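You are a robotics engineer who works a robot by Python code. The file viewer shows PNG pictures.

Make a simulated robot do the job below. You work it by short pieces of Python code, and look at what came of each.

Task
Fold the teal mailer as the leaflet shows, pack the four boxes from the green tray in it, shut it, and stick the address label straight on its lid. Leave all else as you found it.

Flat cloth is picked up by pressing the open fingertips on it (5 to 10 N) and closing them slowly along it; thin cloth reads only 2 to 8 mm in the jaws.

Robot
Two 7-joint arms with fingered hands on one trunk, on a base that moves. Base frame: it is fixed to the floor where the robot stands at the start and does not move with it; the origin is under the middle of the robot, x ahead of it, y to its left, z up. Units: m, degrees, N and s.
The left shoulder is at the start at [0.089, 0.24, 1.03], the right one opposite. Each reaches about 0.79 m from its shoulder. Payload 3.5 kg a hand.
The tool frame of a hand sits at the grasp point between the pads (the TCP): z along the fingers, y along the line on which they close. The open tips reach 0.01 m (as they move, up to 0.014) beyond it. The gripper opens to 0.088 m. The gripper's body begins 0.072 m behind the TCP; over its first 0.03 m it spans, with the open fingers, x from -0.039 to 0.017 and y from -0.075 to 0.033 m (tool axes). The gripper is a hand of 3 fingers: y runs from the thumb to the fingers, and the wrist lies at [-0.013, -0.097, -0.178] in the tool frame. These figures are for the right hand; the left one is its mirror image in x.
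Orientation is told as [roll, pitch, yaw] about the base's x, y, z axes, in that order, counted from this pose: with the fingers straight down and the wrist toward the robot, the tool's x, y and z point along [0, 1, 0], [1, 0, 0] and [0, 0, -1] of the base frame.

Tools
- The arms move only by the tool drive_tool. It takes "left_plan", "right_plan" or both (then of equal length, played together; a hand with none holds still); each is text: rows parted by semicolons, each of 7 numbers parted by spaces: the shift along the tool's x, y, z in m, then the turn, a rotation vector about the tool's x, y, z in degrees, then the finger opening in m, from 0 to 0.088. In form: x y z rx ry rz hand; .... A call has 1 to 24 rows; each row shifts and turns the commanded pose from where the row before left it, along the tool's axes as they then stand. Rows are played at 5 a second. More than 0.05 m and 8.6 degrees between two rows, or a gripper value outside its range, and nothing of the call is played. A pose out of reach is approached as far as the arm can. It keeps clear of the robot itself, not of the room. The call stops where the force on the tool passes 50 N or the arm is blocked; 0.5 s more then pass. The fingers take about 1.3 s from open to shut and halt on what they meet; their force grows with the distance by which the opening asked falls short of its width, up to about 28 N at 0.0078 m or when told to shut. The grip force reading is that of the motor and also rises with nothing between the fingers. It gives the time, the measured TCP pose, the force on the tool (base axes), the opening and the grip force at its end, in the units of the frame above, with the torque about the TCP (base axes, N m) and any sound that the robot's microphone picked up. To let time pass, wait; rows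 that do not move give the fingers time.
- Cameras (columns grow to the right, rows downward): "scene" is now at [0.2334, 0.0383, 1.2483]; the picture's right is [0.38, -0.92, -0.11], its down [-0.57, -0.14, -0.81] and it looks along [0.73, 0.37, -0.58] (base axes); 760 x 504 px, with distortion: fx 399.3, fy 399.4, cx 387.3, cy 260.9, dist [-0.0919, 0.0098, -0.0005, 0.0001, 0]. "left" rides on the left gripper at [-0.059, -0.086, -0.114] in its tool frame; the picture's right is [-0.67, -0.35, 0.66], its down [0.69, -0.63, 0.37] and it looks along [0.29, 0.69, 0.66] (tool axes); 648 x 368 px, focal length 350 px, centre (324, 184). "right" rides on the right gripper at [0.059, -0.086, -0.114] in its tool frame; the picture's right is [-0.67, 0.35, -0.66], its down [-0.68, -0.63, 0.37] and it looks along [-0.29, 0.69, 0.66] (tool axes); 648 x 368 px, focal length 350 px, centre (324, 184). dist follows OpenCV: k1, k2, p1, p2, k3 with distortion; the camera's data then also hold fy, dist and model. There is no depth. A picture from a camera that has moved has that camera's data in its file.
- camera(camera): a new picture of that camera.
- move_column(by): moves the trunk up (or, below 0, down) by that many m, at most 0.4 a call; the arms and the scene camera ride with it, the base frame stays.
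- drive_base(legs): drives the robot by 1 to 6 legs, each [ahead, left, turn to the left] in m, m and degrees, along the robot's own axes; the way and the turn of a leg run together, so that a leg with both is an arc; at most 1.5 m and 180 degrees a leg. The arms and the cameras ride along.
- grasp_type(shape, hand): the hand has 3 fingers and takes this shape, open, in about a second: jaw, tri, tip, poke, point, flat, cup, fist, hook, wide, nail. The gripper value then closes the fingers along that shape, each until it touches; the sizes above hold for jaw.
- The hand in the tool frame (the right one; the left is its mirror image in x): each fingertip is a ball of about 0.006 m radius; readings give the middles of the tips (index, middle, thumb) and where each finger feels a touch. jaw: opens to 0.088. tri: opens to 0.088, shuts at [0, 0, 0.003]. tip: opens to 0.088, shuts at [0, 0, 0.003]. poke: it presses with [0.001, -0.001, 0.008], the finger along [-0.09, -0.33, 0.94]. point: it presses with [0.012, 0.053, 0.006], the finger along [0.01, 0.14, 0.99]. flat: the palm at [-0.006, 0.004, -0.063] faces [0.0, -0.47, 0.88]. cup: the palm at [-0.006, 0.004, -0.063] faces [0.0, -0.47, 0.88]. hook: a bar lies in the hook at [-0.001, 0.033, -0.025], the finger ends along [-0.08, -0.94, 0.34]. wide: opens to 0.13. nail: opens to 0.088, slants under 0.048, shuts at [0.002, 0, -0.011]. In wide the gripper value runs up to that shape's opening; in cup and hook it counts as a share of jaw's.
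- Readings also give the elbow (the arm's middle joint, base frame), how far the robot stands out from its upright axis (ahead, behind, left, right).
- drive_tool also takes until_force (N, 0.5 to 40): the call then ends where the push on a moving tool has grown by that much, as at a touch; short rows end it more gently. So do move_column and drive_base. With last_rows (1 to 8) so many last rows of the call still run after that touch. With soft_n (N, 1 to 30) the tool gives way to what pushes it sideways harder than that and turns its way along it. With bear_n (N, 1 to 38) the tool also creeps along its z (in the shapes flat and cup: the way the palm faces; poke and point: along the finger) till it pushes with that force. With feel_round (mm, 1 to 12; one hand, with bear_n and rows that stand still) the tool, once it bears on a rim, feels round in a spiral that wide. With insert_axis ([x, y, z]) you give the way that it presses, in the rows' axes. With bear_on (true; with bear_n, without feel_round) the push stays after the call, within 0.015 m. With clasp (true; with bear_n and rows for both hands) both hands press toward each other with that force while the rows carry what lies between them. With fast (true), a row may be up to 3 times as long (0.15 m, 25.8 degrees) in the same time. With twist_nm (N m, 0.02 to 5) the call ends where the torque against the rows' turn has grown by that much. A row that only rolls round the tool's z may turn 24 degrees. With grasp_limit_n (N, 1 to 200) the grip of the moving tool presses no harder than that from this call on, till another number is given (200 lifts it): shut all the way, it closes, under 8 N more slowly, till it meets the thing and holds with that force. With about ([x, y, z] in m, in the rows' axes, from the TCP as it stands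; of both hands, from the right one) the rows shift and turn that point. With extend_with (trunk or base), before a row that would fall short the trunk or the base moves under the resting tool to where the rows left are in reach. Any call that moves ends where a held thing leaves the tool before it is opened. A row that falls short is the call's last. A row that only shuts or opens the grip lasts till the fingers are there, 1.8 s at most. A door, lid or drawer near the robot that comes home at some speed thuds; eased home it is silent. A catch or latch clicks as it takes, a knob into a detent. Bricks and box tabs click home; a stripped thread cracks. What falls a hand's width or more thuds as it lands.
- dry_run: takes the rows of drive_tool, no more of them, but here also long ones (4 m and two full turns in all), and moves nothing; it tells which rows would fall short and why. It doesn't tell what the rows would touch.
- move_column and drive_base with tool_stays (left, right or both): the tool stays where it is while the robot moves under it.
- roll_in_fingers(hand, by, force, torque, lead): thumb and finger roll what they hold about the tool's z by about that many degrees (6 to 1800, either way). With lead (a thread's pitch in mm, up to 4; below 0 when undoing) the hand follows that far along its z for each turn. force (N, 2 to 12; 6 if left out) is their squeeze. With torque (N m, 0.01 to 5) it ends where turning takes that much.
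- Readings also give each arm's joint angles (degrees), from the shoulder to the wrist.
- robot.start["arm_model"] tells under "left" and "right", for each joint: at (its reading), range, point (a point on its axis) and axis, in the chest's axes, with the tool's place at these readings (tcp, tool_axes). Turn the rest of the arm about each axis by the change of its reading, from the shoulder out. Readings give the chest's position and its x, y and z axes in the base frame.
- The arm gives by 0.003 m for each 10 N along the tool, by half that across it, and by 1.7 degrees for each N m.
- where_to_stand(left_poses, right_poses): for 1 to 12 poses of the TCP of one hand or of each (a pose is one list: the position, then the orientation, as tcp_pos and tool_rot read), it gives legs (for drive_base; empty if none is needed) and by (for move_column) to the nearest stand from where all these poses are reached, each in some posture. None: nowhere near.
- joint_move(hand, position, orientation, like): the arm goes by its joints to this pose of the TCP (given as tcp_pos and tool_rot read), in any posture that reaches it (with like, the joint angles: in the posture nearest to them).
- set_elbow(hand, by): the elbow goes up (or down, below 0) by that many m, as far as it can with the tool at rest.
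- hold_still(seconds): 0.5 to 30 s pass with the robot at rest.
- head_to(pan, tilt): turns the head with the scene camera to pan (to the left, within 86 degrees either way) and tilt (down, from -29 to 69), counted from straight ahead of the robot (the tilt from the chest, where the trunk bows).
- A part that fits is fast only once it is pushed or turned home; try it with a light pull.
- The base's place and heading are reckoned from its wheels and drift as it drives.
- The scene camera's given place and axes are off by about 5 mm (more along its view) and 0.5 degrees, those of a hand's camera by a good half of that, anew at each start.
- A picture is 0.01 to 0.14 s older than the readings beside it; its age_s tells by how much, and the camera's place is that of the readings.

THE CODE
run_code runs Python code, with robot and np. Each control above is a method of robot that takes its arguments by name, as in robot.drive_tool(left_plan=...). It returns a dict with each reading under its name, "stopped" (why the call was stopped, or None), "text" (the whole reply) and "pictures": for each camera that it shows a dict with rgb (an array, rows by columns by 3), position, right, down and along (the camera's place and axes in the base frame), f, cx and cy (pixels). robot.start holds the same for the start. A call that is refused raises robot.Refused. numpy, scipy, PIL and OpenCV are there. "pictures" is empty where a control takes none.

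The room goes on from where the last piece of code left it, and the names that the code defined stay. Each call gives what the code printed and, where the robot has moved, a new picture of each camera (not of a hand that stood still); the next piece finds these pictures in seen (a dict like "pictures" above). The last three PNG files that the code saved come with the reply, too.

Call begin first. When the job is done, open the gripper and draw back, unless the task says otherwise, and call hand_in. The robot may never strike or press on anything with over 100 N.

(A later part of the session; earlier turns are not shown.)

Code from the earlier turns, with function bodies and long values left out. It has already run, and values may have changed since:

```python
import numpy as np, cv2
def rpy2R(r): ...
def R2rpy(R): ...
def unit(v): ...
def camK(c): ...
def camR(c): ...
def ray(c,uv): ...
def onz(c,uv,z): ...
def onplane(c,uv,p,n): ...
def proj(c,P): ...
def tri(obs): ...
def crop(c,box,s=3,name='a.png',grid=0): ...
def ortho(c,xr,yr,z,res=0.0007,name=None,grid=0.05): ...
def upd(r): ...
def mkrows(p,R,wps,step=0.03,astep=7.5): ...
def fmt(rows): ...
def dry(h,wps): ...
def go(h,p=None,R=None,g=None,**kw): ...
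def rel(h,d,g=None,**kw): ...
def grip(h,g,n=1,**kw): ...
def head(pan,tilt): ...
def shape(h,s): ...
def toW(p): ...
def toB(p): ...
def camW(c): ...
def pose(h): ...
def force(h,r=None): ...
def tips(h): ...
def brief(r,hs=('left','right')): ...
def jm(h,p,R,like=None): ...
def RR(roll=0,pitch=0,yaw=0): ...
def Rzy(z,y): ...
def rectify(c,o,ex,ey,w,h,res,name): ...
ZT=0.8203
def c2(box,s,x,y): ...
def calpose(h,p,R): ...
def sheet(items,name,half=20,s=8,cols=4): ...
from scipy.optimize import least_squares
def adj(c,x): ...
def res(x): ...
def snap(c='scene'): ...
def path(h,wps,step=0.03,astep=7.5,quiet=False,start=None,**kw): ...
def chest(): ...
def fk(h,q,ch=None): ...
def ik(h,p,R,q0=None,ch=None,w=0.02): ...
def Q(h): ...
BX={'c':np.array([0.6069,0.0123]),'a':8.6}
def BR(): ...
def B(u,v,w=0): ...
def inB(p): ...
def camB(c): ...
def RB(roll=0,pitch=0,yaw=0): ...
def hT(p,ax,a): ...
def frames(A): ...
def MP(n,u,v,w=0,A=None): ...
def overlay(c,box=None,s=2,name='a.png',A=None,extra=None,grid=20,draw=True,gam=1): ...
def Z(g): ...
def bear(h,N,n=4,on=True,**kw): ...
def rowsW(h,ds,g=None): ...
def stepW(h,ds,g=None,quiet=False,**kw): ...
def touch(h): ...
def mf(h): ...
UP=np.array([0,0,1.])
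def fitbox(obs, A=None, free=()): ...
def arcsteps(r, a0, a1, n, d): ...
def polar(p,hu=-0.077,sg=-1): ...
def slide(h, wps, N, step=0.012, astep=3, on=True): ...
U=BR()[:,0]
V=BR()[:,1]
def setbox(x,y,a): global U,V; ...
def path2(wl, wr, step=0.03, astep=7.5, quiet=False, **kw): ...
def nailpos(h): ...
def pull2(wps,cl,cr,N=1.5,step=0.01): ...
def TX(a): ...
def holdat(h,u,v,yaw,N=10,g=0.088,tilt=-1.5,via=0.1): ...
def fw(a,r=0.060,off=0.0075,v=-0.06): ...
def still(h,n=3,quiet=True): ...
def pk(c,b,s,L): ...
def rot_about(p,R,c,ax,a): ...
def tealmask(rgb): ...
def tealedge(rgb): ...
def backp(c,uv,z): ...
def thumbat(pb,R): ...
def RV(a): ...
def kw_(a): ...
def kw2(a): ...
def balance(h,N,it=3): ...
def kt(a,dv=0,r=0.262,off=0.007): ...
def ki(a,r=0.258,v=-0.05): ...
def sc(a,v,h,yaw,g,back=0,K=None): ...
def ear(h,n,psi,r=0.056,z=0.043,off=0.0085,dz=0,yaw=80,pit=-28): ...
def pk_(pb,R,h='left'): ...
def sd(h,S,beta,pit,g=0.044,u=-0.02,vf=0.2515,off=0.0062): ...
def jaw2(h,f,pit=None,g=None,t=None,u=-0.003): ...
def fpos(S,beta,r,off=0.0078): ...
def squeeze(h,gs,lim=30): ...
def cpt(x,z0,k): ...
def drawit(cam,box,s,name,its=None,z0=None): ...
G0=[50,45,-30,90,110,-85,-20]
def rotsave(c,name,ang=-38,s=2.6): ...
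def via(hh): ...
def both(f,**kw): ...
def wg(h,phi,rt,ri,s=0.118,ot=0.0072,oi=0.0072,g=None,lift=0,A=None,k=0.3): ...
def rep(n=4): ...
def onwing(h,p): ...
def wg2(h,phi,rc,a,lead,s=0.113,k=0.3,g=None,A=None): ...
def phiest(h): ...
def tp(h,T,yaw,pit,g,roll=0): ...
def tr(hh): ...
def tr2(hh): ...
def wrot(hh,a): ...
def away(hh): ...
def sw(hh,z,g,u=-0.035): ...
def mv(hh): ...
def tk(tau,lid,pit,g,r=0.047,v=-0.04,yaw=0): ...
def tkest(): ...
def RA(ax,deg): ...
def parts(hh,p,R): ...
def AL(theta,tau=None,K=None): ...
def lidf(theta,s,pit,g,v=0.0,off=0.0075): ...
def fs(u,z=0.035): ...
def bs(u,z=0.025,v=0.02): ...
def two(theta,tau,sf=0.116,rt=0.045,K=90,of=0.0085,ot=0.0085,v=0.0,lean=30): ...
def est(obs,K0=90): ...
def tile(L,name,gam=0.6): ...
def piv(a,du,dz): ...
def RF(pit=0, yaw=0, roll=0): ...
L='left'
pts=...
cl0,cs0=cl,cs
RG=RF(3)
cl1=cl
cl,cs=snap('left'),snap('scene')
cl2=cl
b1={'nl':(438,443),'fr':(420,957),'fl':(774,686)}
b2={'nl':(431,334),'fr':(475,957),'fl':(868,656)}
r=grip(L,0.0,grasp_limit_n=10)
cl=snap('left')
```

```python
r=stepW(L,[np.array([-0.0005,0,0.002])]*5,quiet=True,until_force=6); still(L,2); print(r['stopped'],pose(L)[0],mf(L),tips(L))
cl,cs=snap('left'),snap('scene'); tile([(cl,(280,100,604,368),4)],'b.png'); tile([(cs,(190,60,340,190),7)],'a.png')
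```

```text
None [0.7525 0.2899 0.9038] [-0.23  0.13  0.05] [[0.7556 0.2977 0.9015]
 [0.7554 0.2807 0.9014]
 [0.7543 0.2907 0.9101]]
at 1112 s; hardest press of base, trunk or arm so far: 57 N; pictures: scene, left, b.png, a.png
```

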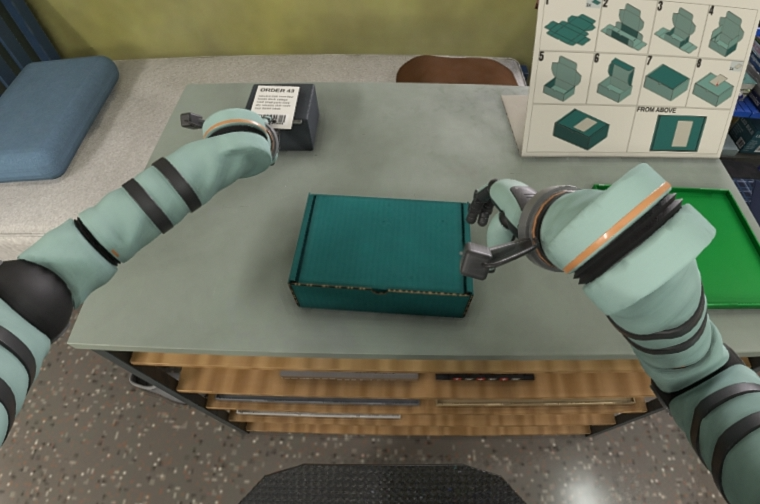

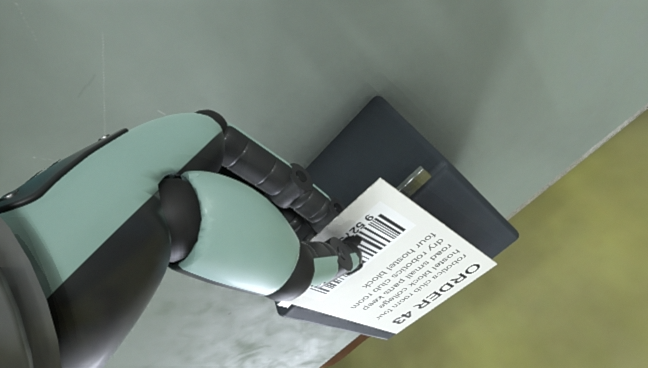

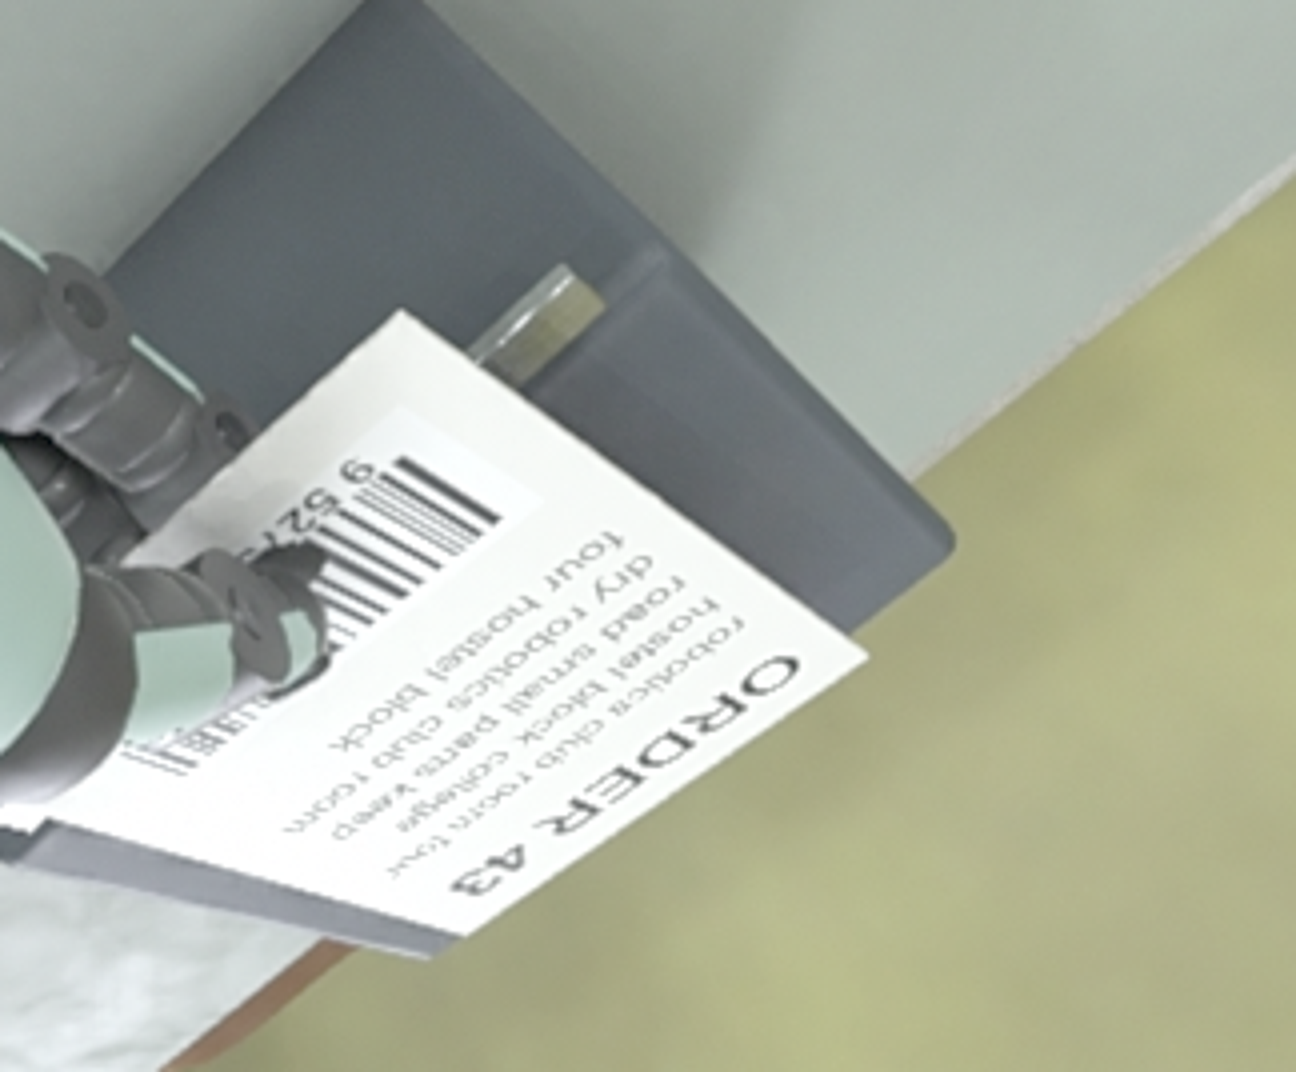

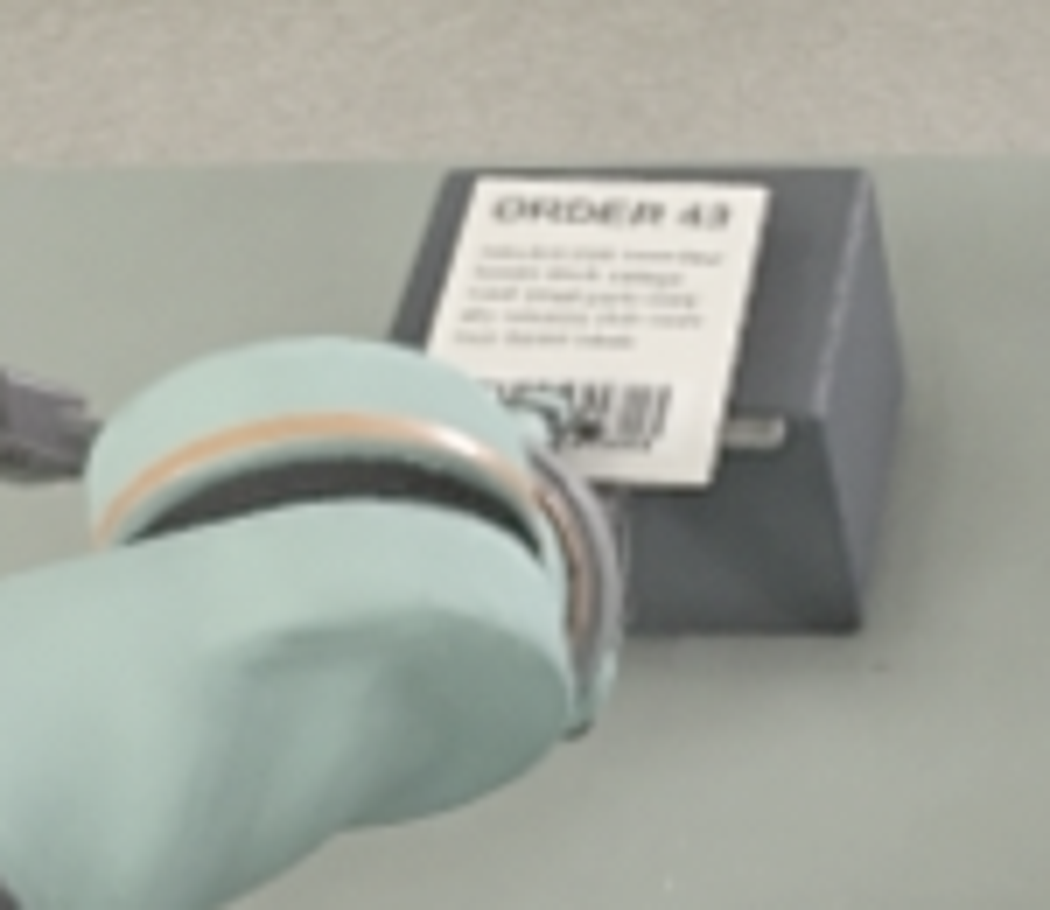

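```python
r=path(L,[(np.array([0.74,0.29,0.94]),RG,0.0),(np.array([0.62,0.27,0.965]),RG,0.0)],step=0.012,quiet=True); print(r['stopped'],touch(L))
RP=RB(0,0,75)
print(RP.round(2))
for p in [B(0.04,-0.17,0.17),B(0.04,-0.019,0.085)]:
    print(ik('right',p,RP,np.array(G0,float)), parts('right',p,RP))
p,R=pose('right')
w=[(B(-0.01,-0.16,0.19),R,0.0),(B(0.04,-0.17,0.17),RP,0.0)]
print(dry('right',w))
cl,cs=snap('left'),snap('scene'); tile([(cl,(280,100,604,368),4)],'b.png')
```

```text
None [array([0.0949, 0.1888, 0.1421]), array([0.0949, 0.1769, 0.142 ]), array([0.094 , 0.1873, 0.1439])]
[[-0.96  0.29  0.  ]
 [ 0.29  0.96  0.01]
 [ 0.    0.01 -1.  ]]
(array([ 56.,  57., -31., 101., 119., -90.,  -0.]), 0.0, 0.0, array([ 0.32, -0.35,  1.08])) {'tcp': array([ 0.04, -0.17,  0.17]), 'wrist': array([ 0.029, -0.269,  0.347]), 'cam': array([-0.038, -0.241,  0.283])}
(array([ 57.,  32., -41.,  93.,  94., -84.,   6.]), 0.0, 0.0, array([ 0.36, -0.24,  1.01])) {'tcp': array([ 0.04 , -0.019,  0.085]), 'wrist': array([ 0.029, -0.118,  0.262]), 'cam': array([-0.038, -0.09 ,  0.198])}
every row is in reach
right fingertips at the last pose, as now bent (base frame): [[0.624, 0.034, 0.987], [0.638, 0.035, 0.987], [0.633, -0.028, 0.986]]
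at 1116 s; hardest press of base, trunk or arm so far: 57 N; pictures: scene, left, b.png
```

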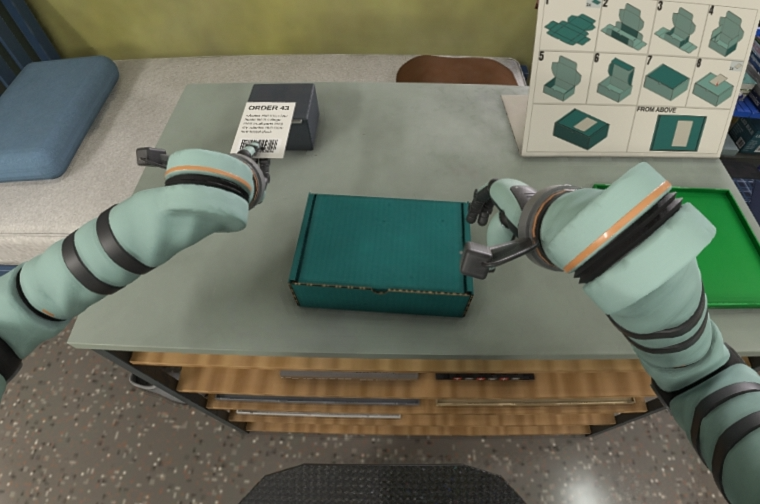

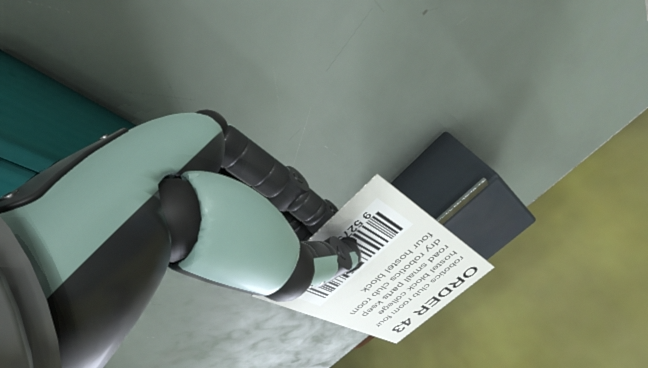

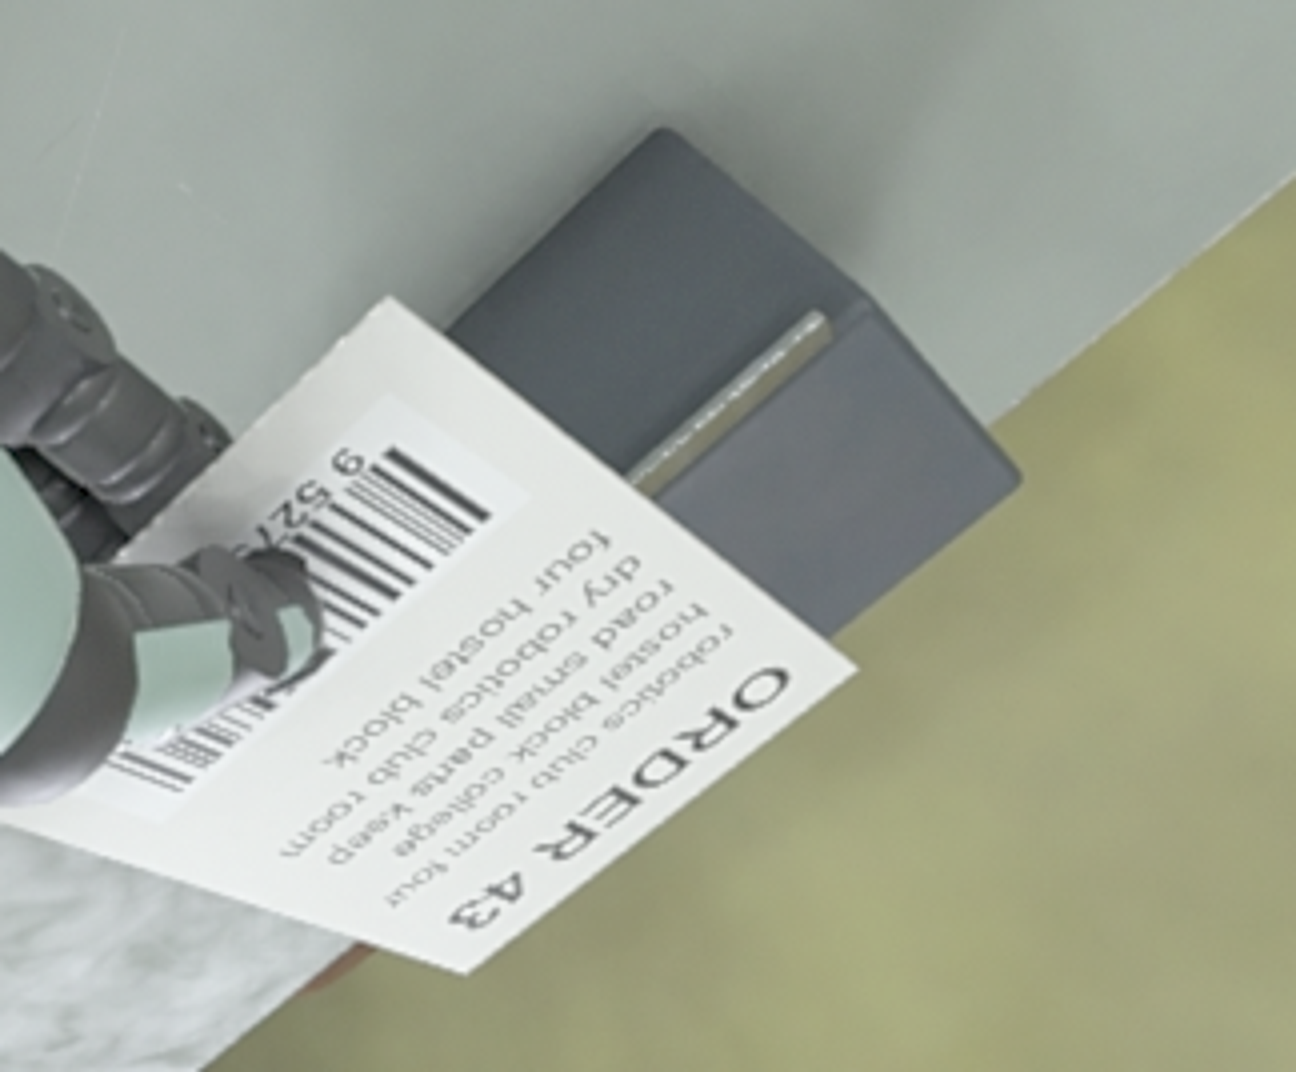

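```python
r=path('right',w,quiet=True); print(r['stopped'],inB(pose('right')[0]),Q('right'),touch(L))
cs,cr,cl=snap('scene'),snap('right'),snap('left')
tile([(cs,(270,170,500,330),5)],'a.png'); tile([(cr,(0,0,648,368),2)],'c.png'); tile([(cs,(640,105,715,160),14)],'b.png')
print(BX)
```

```text
None [ 0.0389 -0.1744  0.1682] [  46.9   31.6   -2.5  101.5  118.2 -131.2   17.9] [array([0.095 , 0.1901, 0.1423]), array([0.0948, 0.1748, 0.1425]), array([0.0944, 0.1846, 0.1425])]
{'c': array([0.517 , 0.0916]), 'a': -2.8518620122906286}
at 1120 s; hardest press of base, trunk or arm so far: 57 N; pictures: scene, right, a.png, c.png, b.png
```

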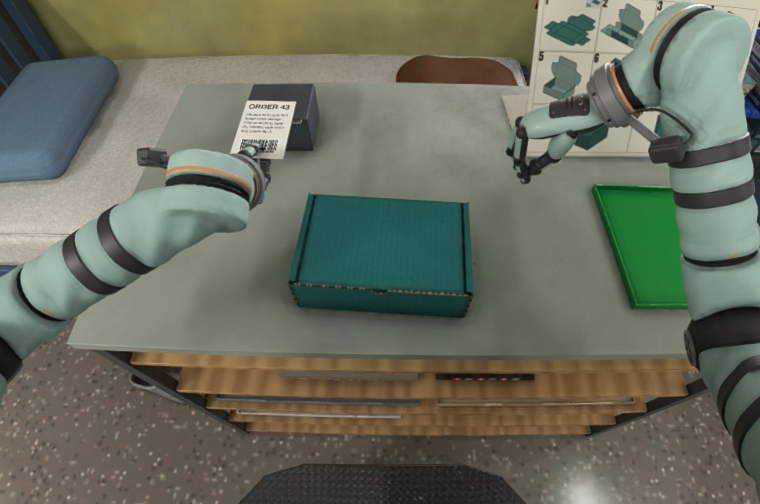

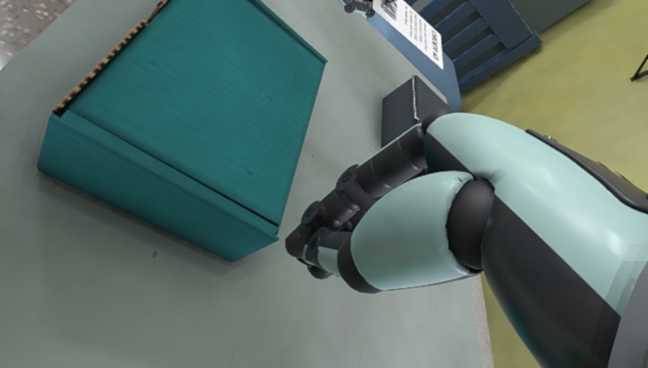

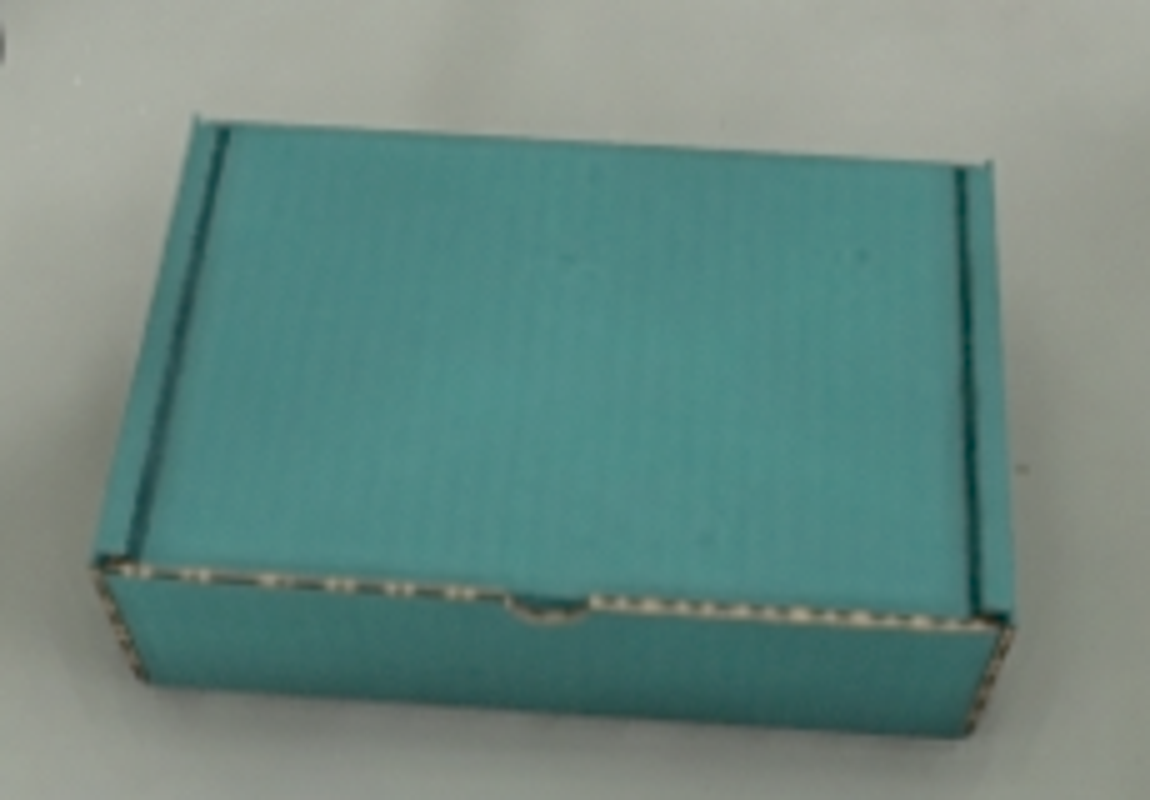

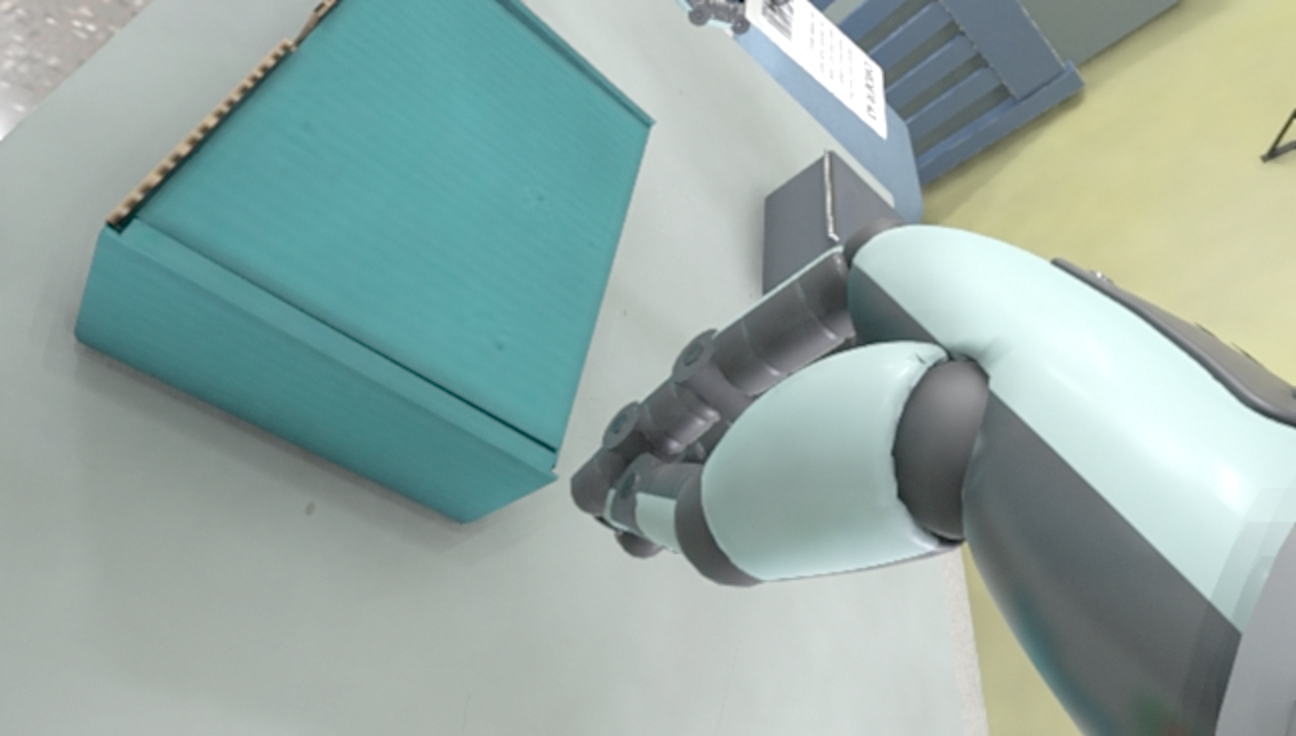

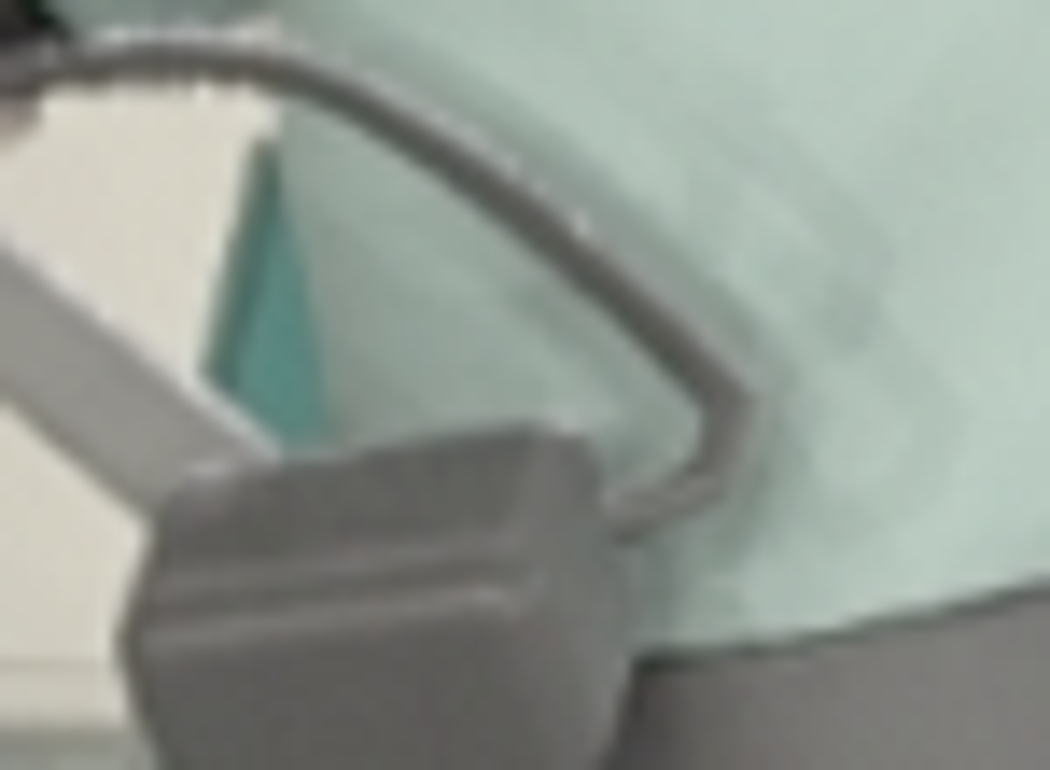

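```python
import cv2
src=np.float32([(305,521),(694,535),(616,814),(236,809)]); dst=np.float32([(0.079,0.12),(0.079,-0.12),(-0.079,-0.12),(-0.079,0.12)])
Hm=cv2.getPerspectiveTransform(src,dst); lab=cv2.perspectiveTransform(np.float32([[(461,568),(587,570),(530,779),(408,775)]]),Hm)[0]; print(lab.round(4),lab.mean(0))
for nm,xy,z in [('BL',(196,120),0.074),('BR',(993,163),0.074),('FR',(1014,628),0.073),('FL',(93,566),0.073),('bFL',(146,684),0),('bFR',(969,738),0),('gapBL',(224,130),0.072),('gapBR',(960,170),0.072),('gapFR',(977,612),0.072),('gapFL',(132,558),0.072)]:
    print(nm,inB(onz(cs,c2((270,170),5,*xy),ZT+z)).round(4))
for nm,xy,z in [('BL',(653,121),0.074),('BR',(557,478),0.074),('FR',(104,224),0.073),('bFR',(75,336),0),('bBR',(463,524),0)]:
    print('r',nm,inB(onz(cr,c2((0,0),2,*xy),ZT+z)).round(4))
tile([(cs,(220,85,310,175),10)],'a.png'); tile([(cr,(330,0,470,90),8)],'c.png');tile([(cl,(220,120,544,368),4)],'b.png')
```

```text
[[ 0.0568  0.0191]
 [ 0.0579 -0.059 ]
 [-0.0596 -0.0586]
 [-0.0584  0.019 ]] [-0.0008 -0.0199]
BL [0.0769 0.1176 0.074 ]
BR [ 0.0735 -0.1201  0.074 ]
FR [-0.0808 -0.1172  0.073 ]
FL [-0.0761  0.1198  0.073 ]
bFL [-0.0742  0.12    0.    ]
bFR [-0.0779 -0.1178  0.    ]
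gapBL [0.0751 0.1092 0.072 ]
gapBR [ 0.0719 -0.1105  0.072 ]
gapFR [-0.0761 -0.1081  0.072 ]
gapFL [-0.0726  0.1103  0.072 ]
r BL [0.0795 0.1175 0.074 ]
r BR [ 0.0768 -0.1192  0.074 ]
r FR [-0.0792 -0.1137  0.073 ]
r bFR [-0.0787 -0.1139  0.    ]
r bBR [ 0.077  -0.1183  0.    ]
at 1120 s; hardest press of base, trunk or arm so far: 57 N; pictures: a.png, c.png, b.png
```

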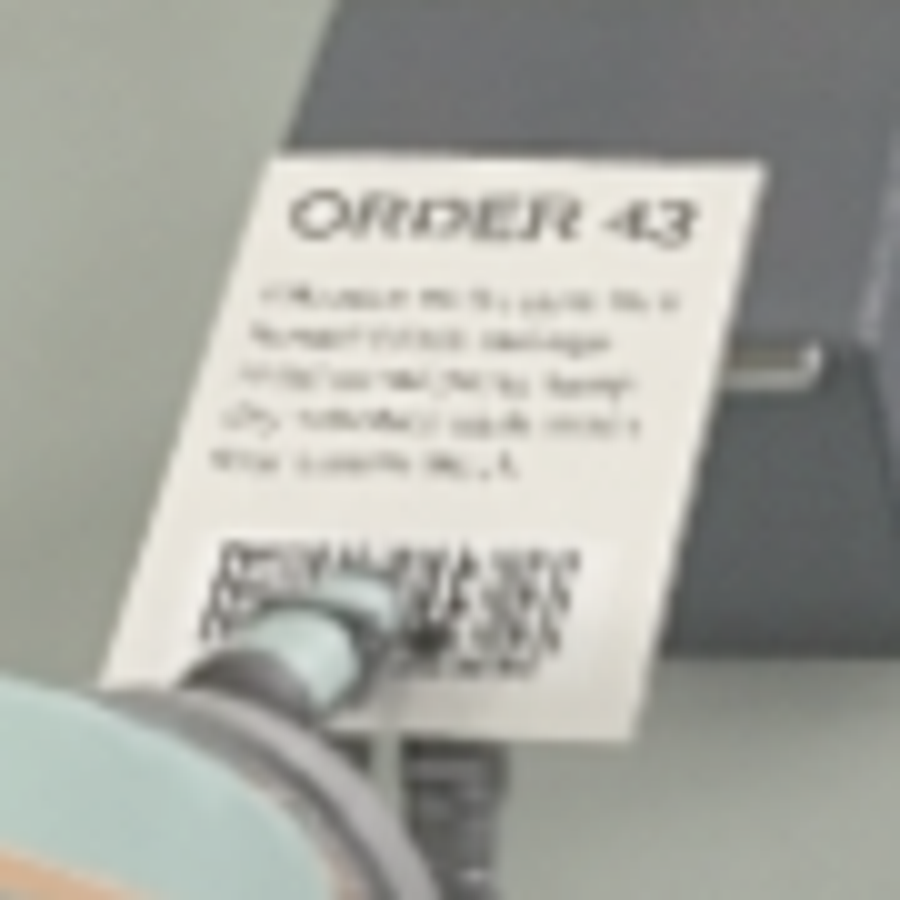

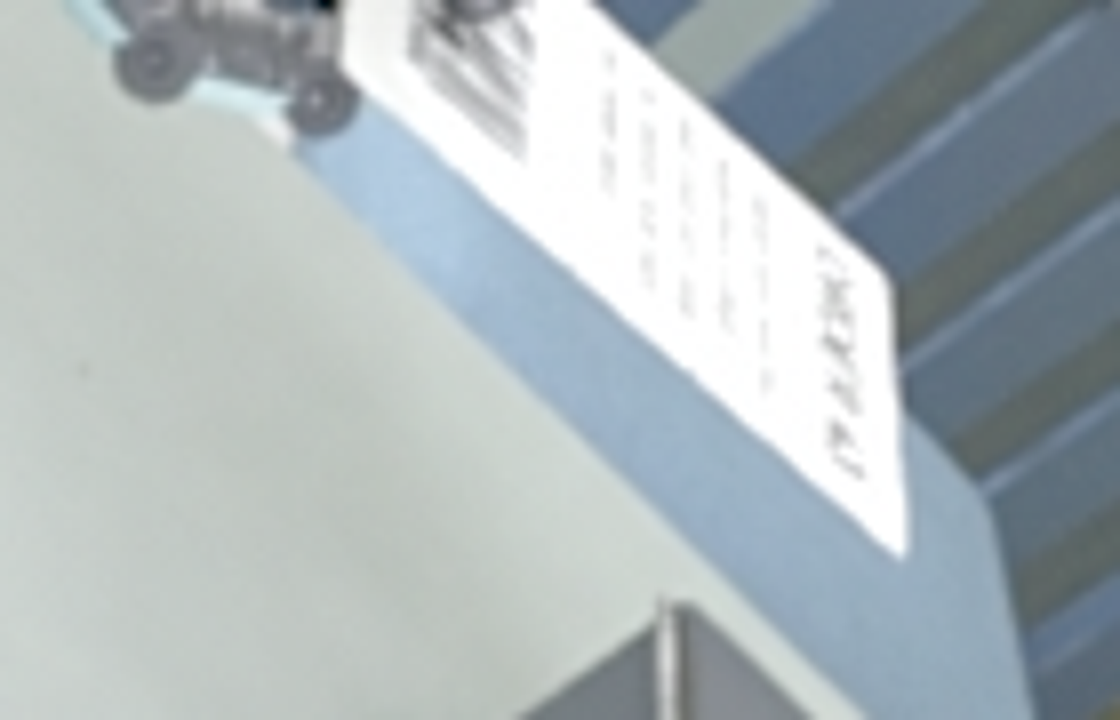

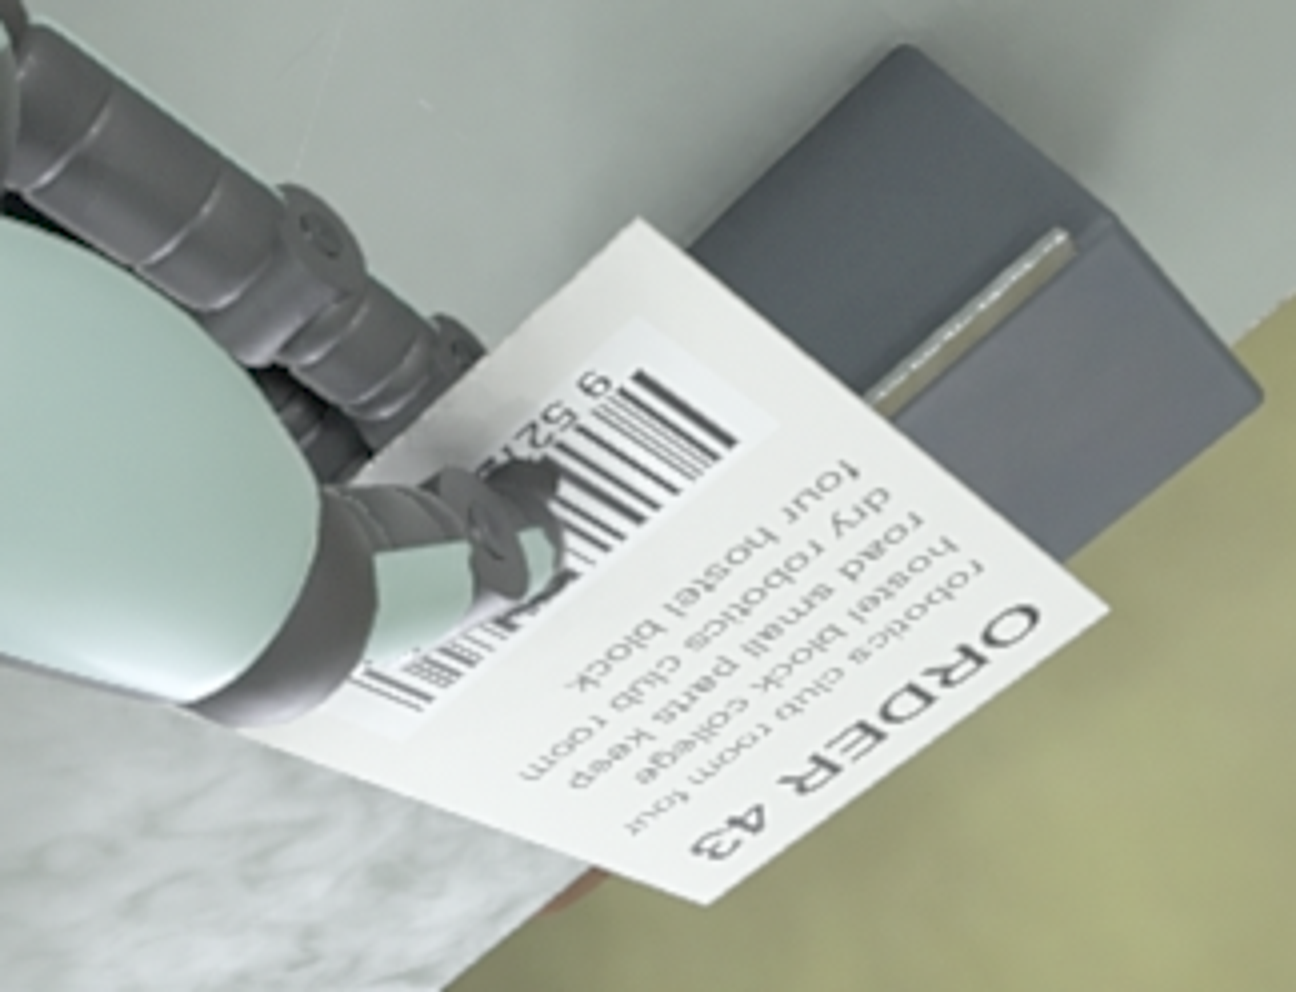

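```python
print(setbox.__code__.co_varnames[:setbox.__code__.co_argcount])
cW=B(-0.001,0.0002,0)
try:
    setbox(cW[0],cW[1],-3.75)
except Exception as e:
    print(e); setbox(cW[:2],-3.75)
print(BX,U,V)
LC={'nl':np.array([-0.0575,0.0385,0]),'nr':np.array([-0.0575,-0.0385,0]),'fr':np.array([0.0575,-0.0385,0]),'fl':np.array([0.0575,0.0385,0])}
def fitlab(obs,c0,hand=True):
    RBx=np.column_stack([U,V,UP])
    def mk(x): return x[:3],RBx@RA([0,0,1],x[5])@RA([0,1,0],x[4])@RA([1,0,0],x[3])
    def f(x):
        c,R=mk(x); return np.concatenate([proj(cc,c+R@LC[k])[0]-np.array(uv) for cc,k,uv in obs])
    s=least_squares(f,np.r_[c0,0,0,0],x_scale=[.001]*3+[1]*3); c,R=mk(s.x)
    print('centre B',inB(c).round(4),'roll,pitch,yaw (box)',s.x[3:].round(2),'res',s.fun.round(1))
    print({k:inB(c+R@v).round(4).tolist() for k,v in LC.items()})
    if hand:
        p,Rh=pose(L); return Rh.T@(c-p),Rh.T@R
    return c,R
def ob(c,o,s,**k): return [(c,n,c2(o,s,*xy)) for n,xy in k.items()]
obs=ob(cs,(220,85),10,fl=(271,154),fr=(766,164),nr=(633,742))+ob(cr,(330,0),8,fl=(891,279),fr=(905,562),nr=(342,68))+ob(cl,(220,120),4,nl=(639,215),fl=(1110,607),fr=(706,906))
cH,RH=fitlab(obs,pose(L)[0]+[0.045,0,0]); print(cH,RH.round(3))
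```

```text
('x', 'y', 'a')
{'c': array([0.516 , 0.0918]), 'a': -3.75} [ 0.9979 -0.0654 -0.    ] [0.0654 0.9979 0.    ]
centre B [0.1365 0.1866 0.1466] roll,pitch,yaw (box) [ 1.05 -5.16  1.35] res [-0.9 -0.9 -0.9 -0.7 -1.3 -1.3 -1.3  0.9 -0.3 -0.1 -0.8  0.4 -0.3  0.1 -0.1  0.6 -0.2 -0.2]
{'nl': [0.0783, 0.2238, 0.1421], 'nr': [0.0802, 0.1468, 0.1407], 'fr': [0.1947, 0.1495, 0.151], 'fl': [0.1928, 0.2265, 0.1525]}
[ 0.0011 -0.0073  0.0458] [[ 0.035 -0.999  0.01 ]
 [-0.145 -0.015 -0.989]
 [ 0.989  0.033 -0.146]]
at 1120 s; hardest press of base, trunk or arm so far: 57 N; pictures: none, as the robot has not moved
```

```python
def labpose(zfar,sl=17,du=0,dv=0,yaw=0,roll=0):
    RL=np.column_stack([U,V,UP])@RA([0,0,1],yaw)@RA([0,1,0],sl)@RA([1,0,0],roll)
    c=B(0.0572+du,-0.0198+dv,zfar)-RL@np.array([0.0575,0,0])
    Rh=RL@RH.T; return (c-Rh@cH,Rh,0.0)
w=[(labpose(0.13)[0]+0.10*V+0.03*U,labpose(0.13,8)[1],0.0),labpose(0.12),labpose(0.09)]
print(dry(L,w+[labpose(0.073)])[:70],parts(L,*labpose(0.073)[:2]))
r=path(L,w[:2],step=0.012,astep=3,quiet=True); print(r['stopped'],touch(L),Q(L))
r=path(L,w[2:],step=0.005,until_force=4,quiet=True); still(L,2); print(r['stopped'],touch(L),inB(pose(L)[0]),inB(w[2][0]))
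cs,cr,cl=snap('scene'),snap('right'),snap('left')
tile([(cs,(270,150,500,330),5)],'a.png'); tile([(cr,(0,0,360,270),4)],'c.png');tile([(cl,(220,120,544,368),4)],'b.png')
```

```text
every row is in reach
left fingertips at the last pose, as now bent (b {'tcp': array([-0.042, -0.02 ,  0.103]), 'wrist': array([-0.161, -0.038,  0.267]), 'cam': array([-0.111,  0.036,  0.229])}
None [array([-0.0375, -0.0136,  0.1446]), array([-0.0373, -0.0287,  0.1441]), array([-0.037 , -0.0196,  0.1454])] [  77.8   21.6  -66.7  118.1  100.2 -139.1  -28.4]
None [array([-0.0405, -0.0136,  0.1218]), array([-0.0409, -0.0296,  0.1211]), array([-0.0403, -0.0192,  0.122 ])] [-0.0429 -0.0202  0.1217] [-0.0423 -0.0203  0.1198]
at 1127 s; hardest press of base, trunk or arm so far: 57 N; pictures: scene, left, a.png, c.png, b.png
```

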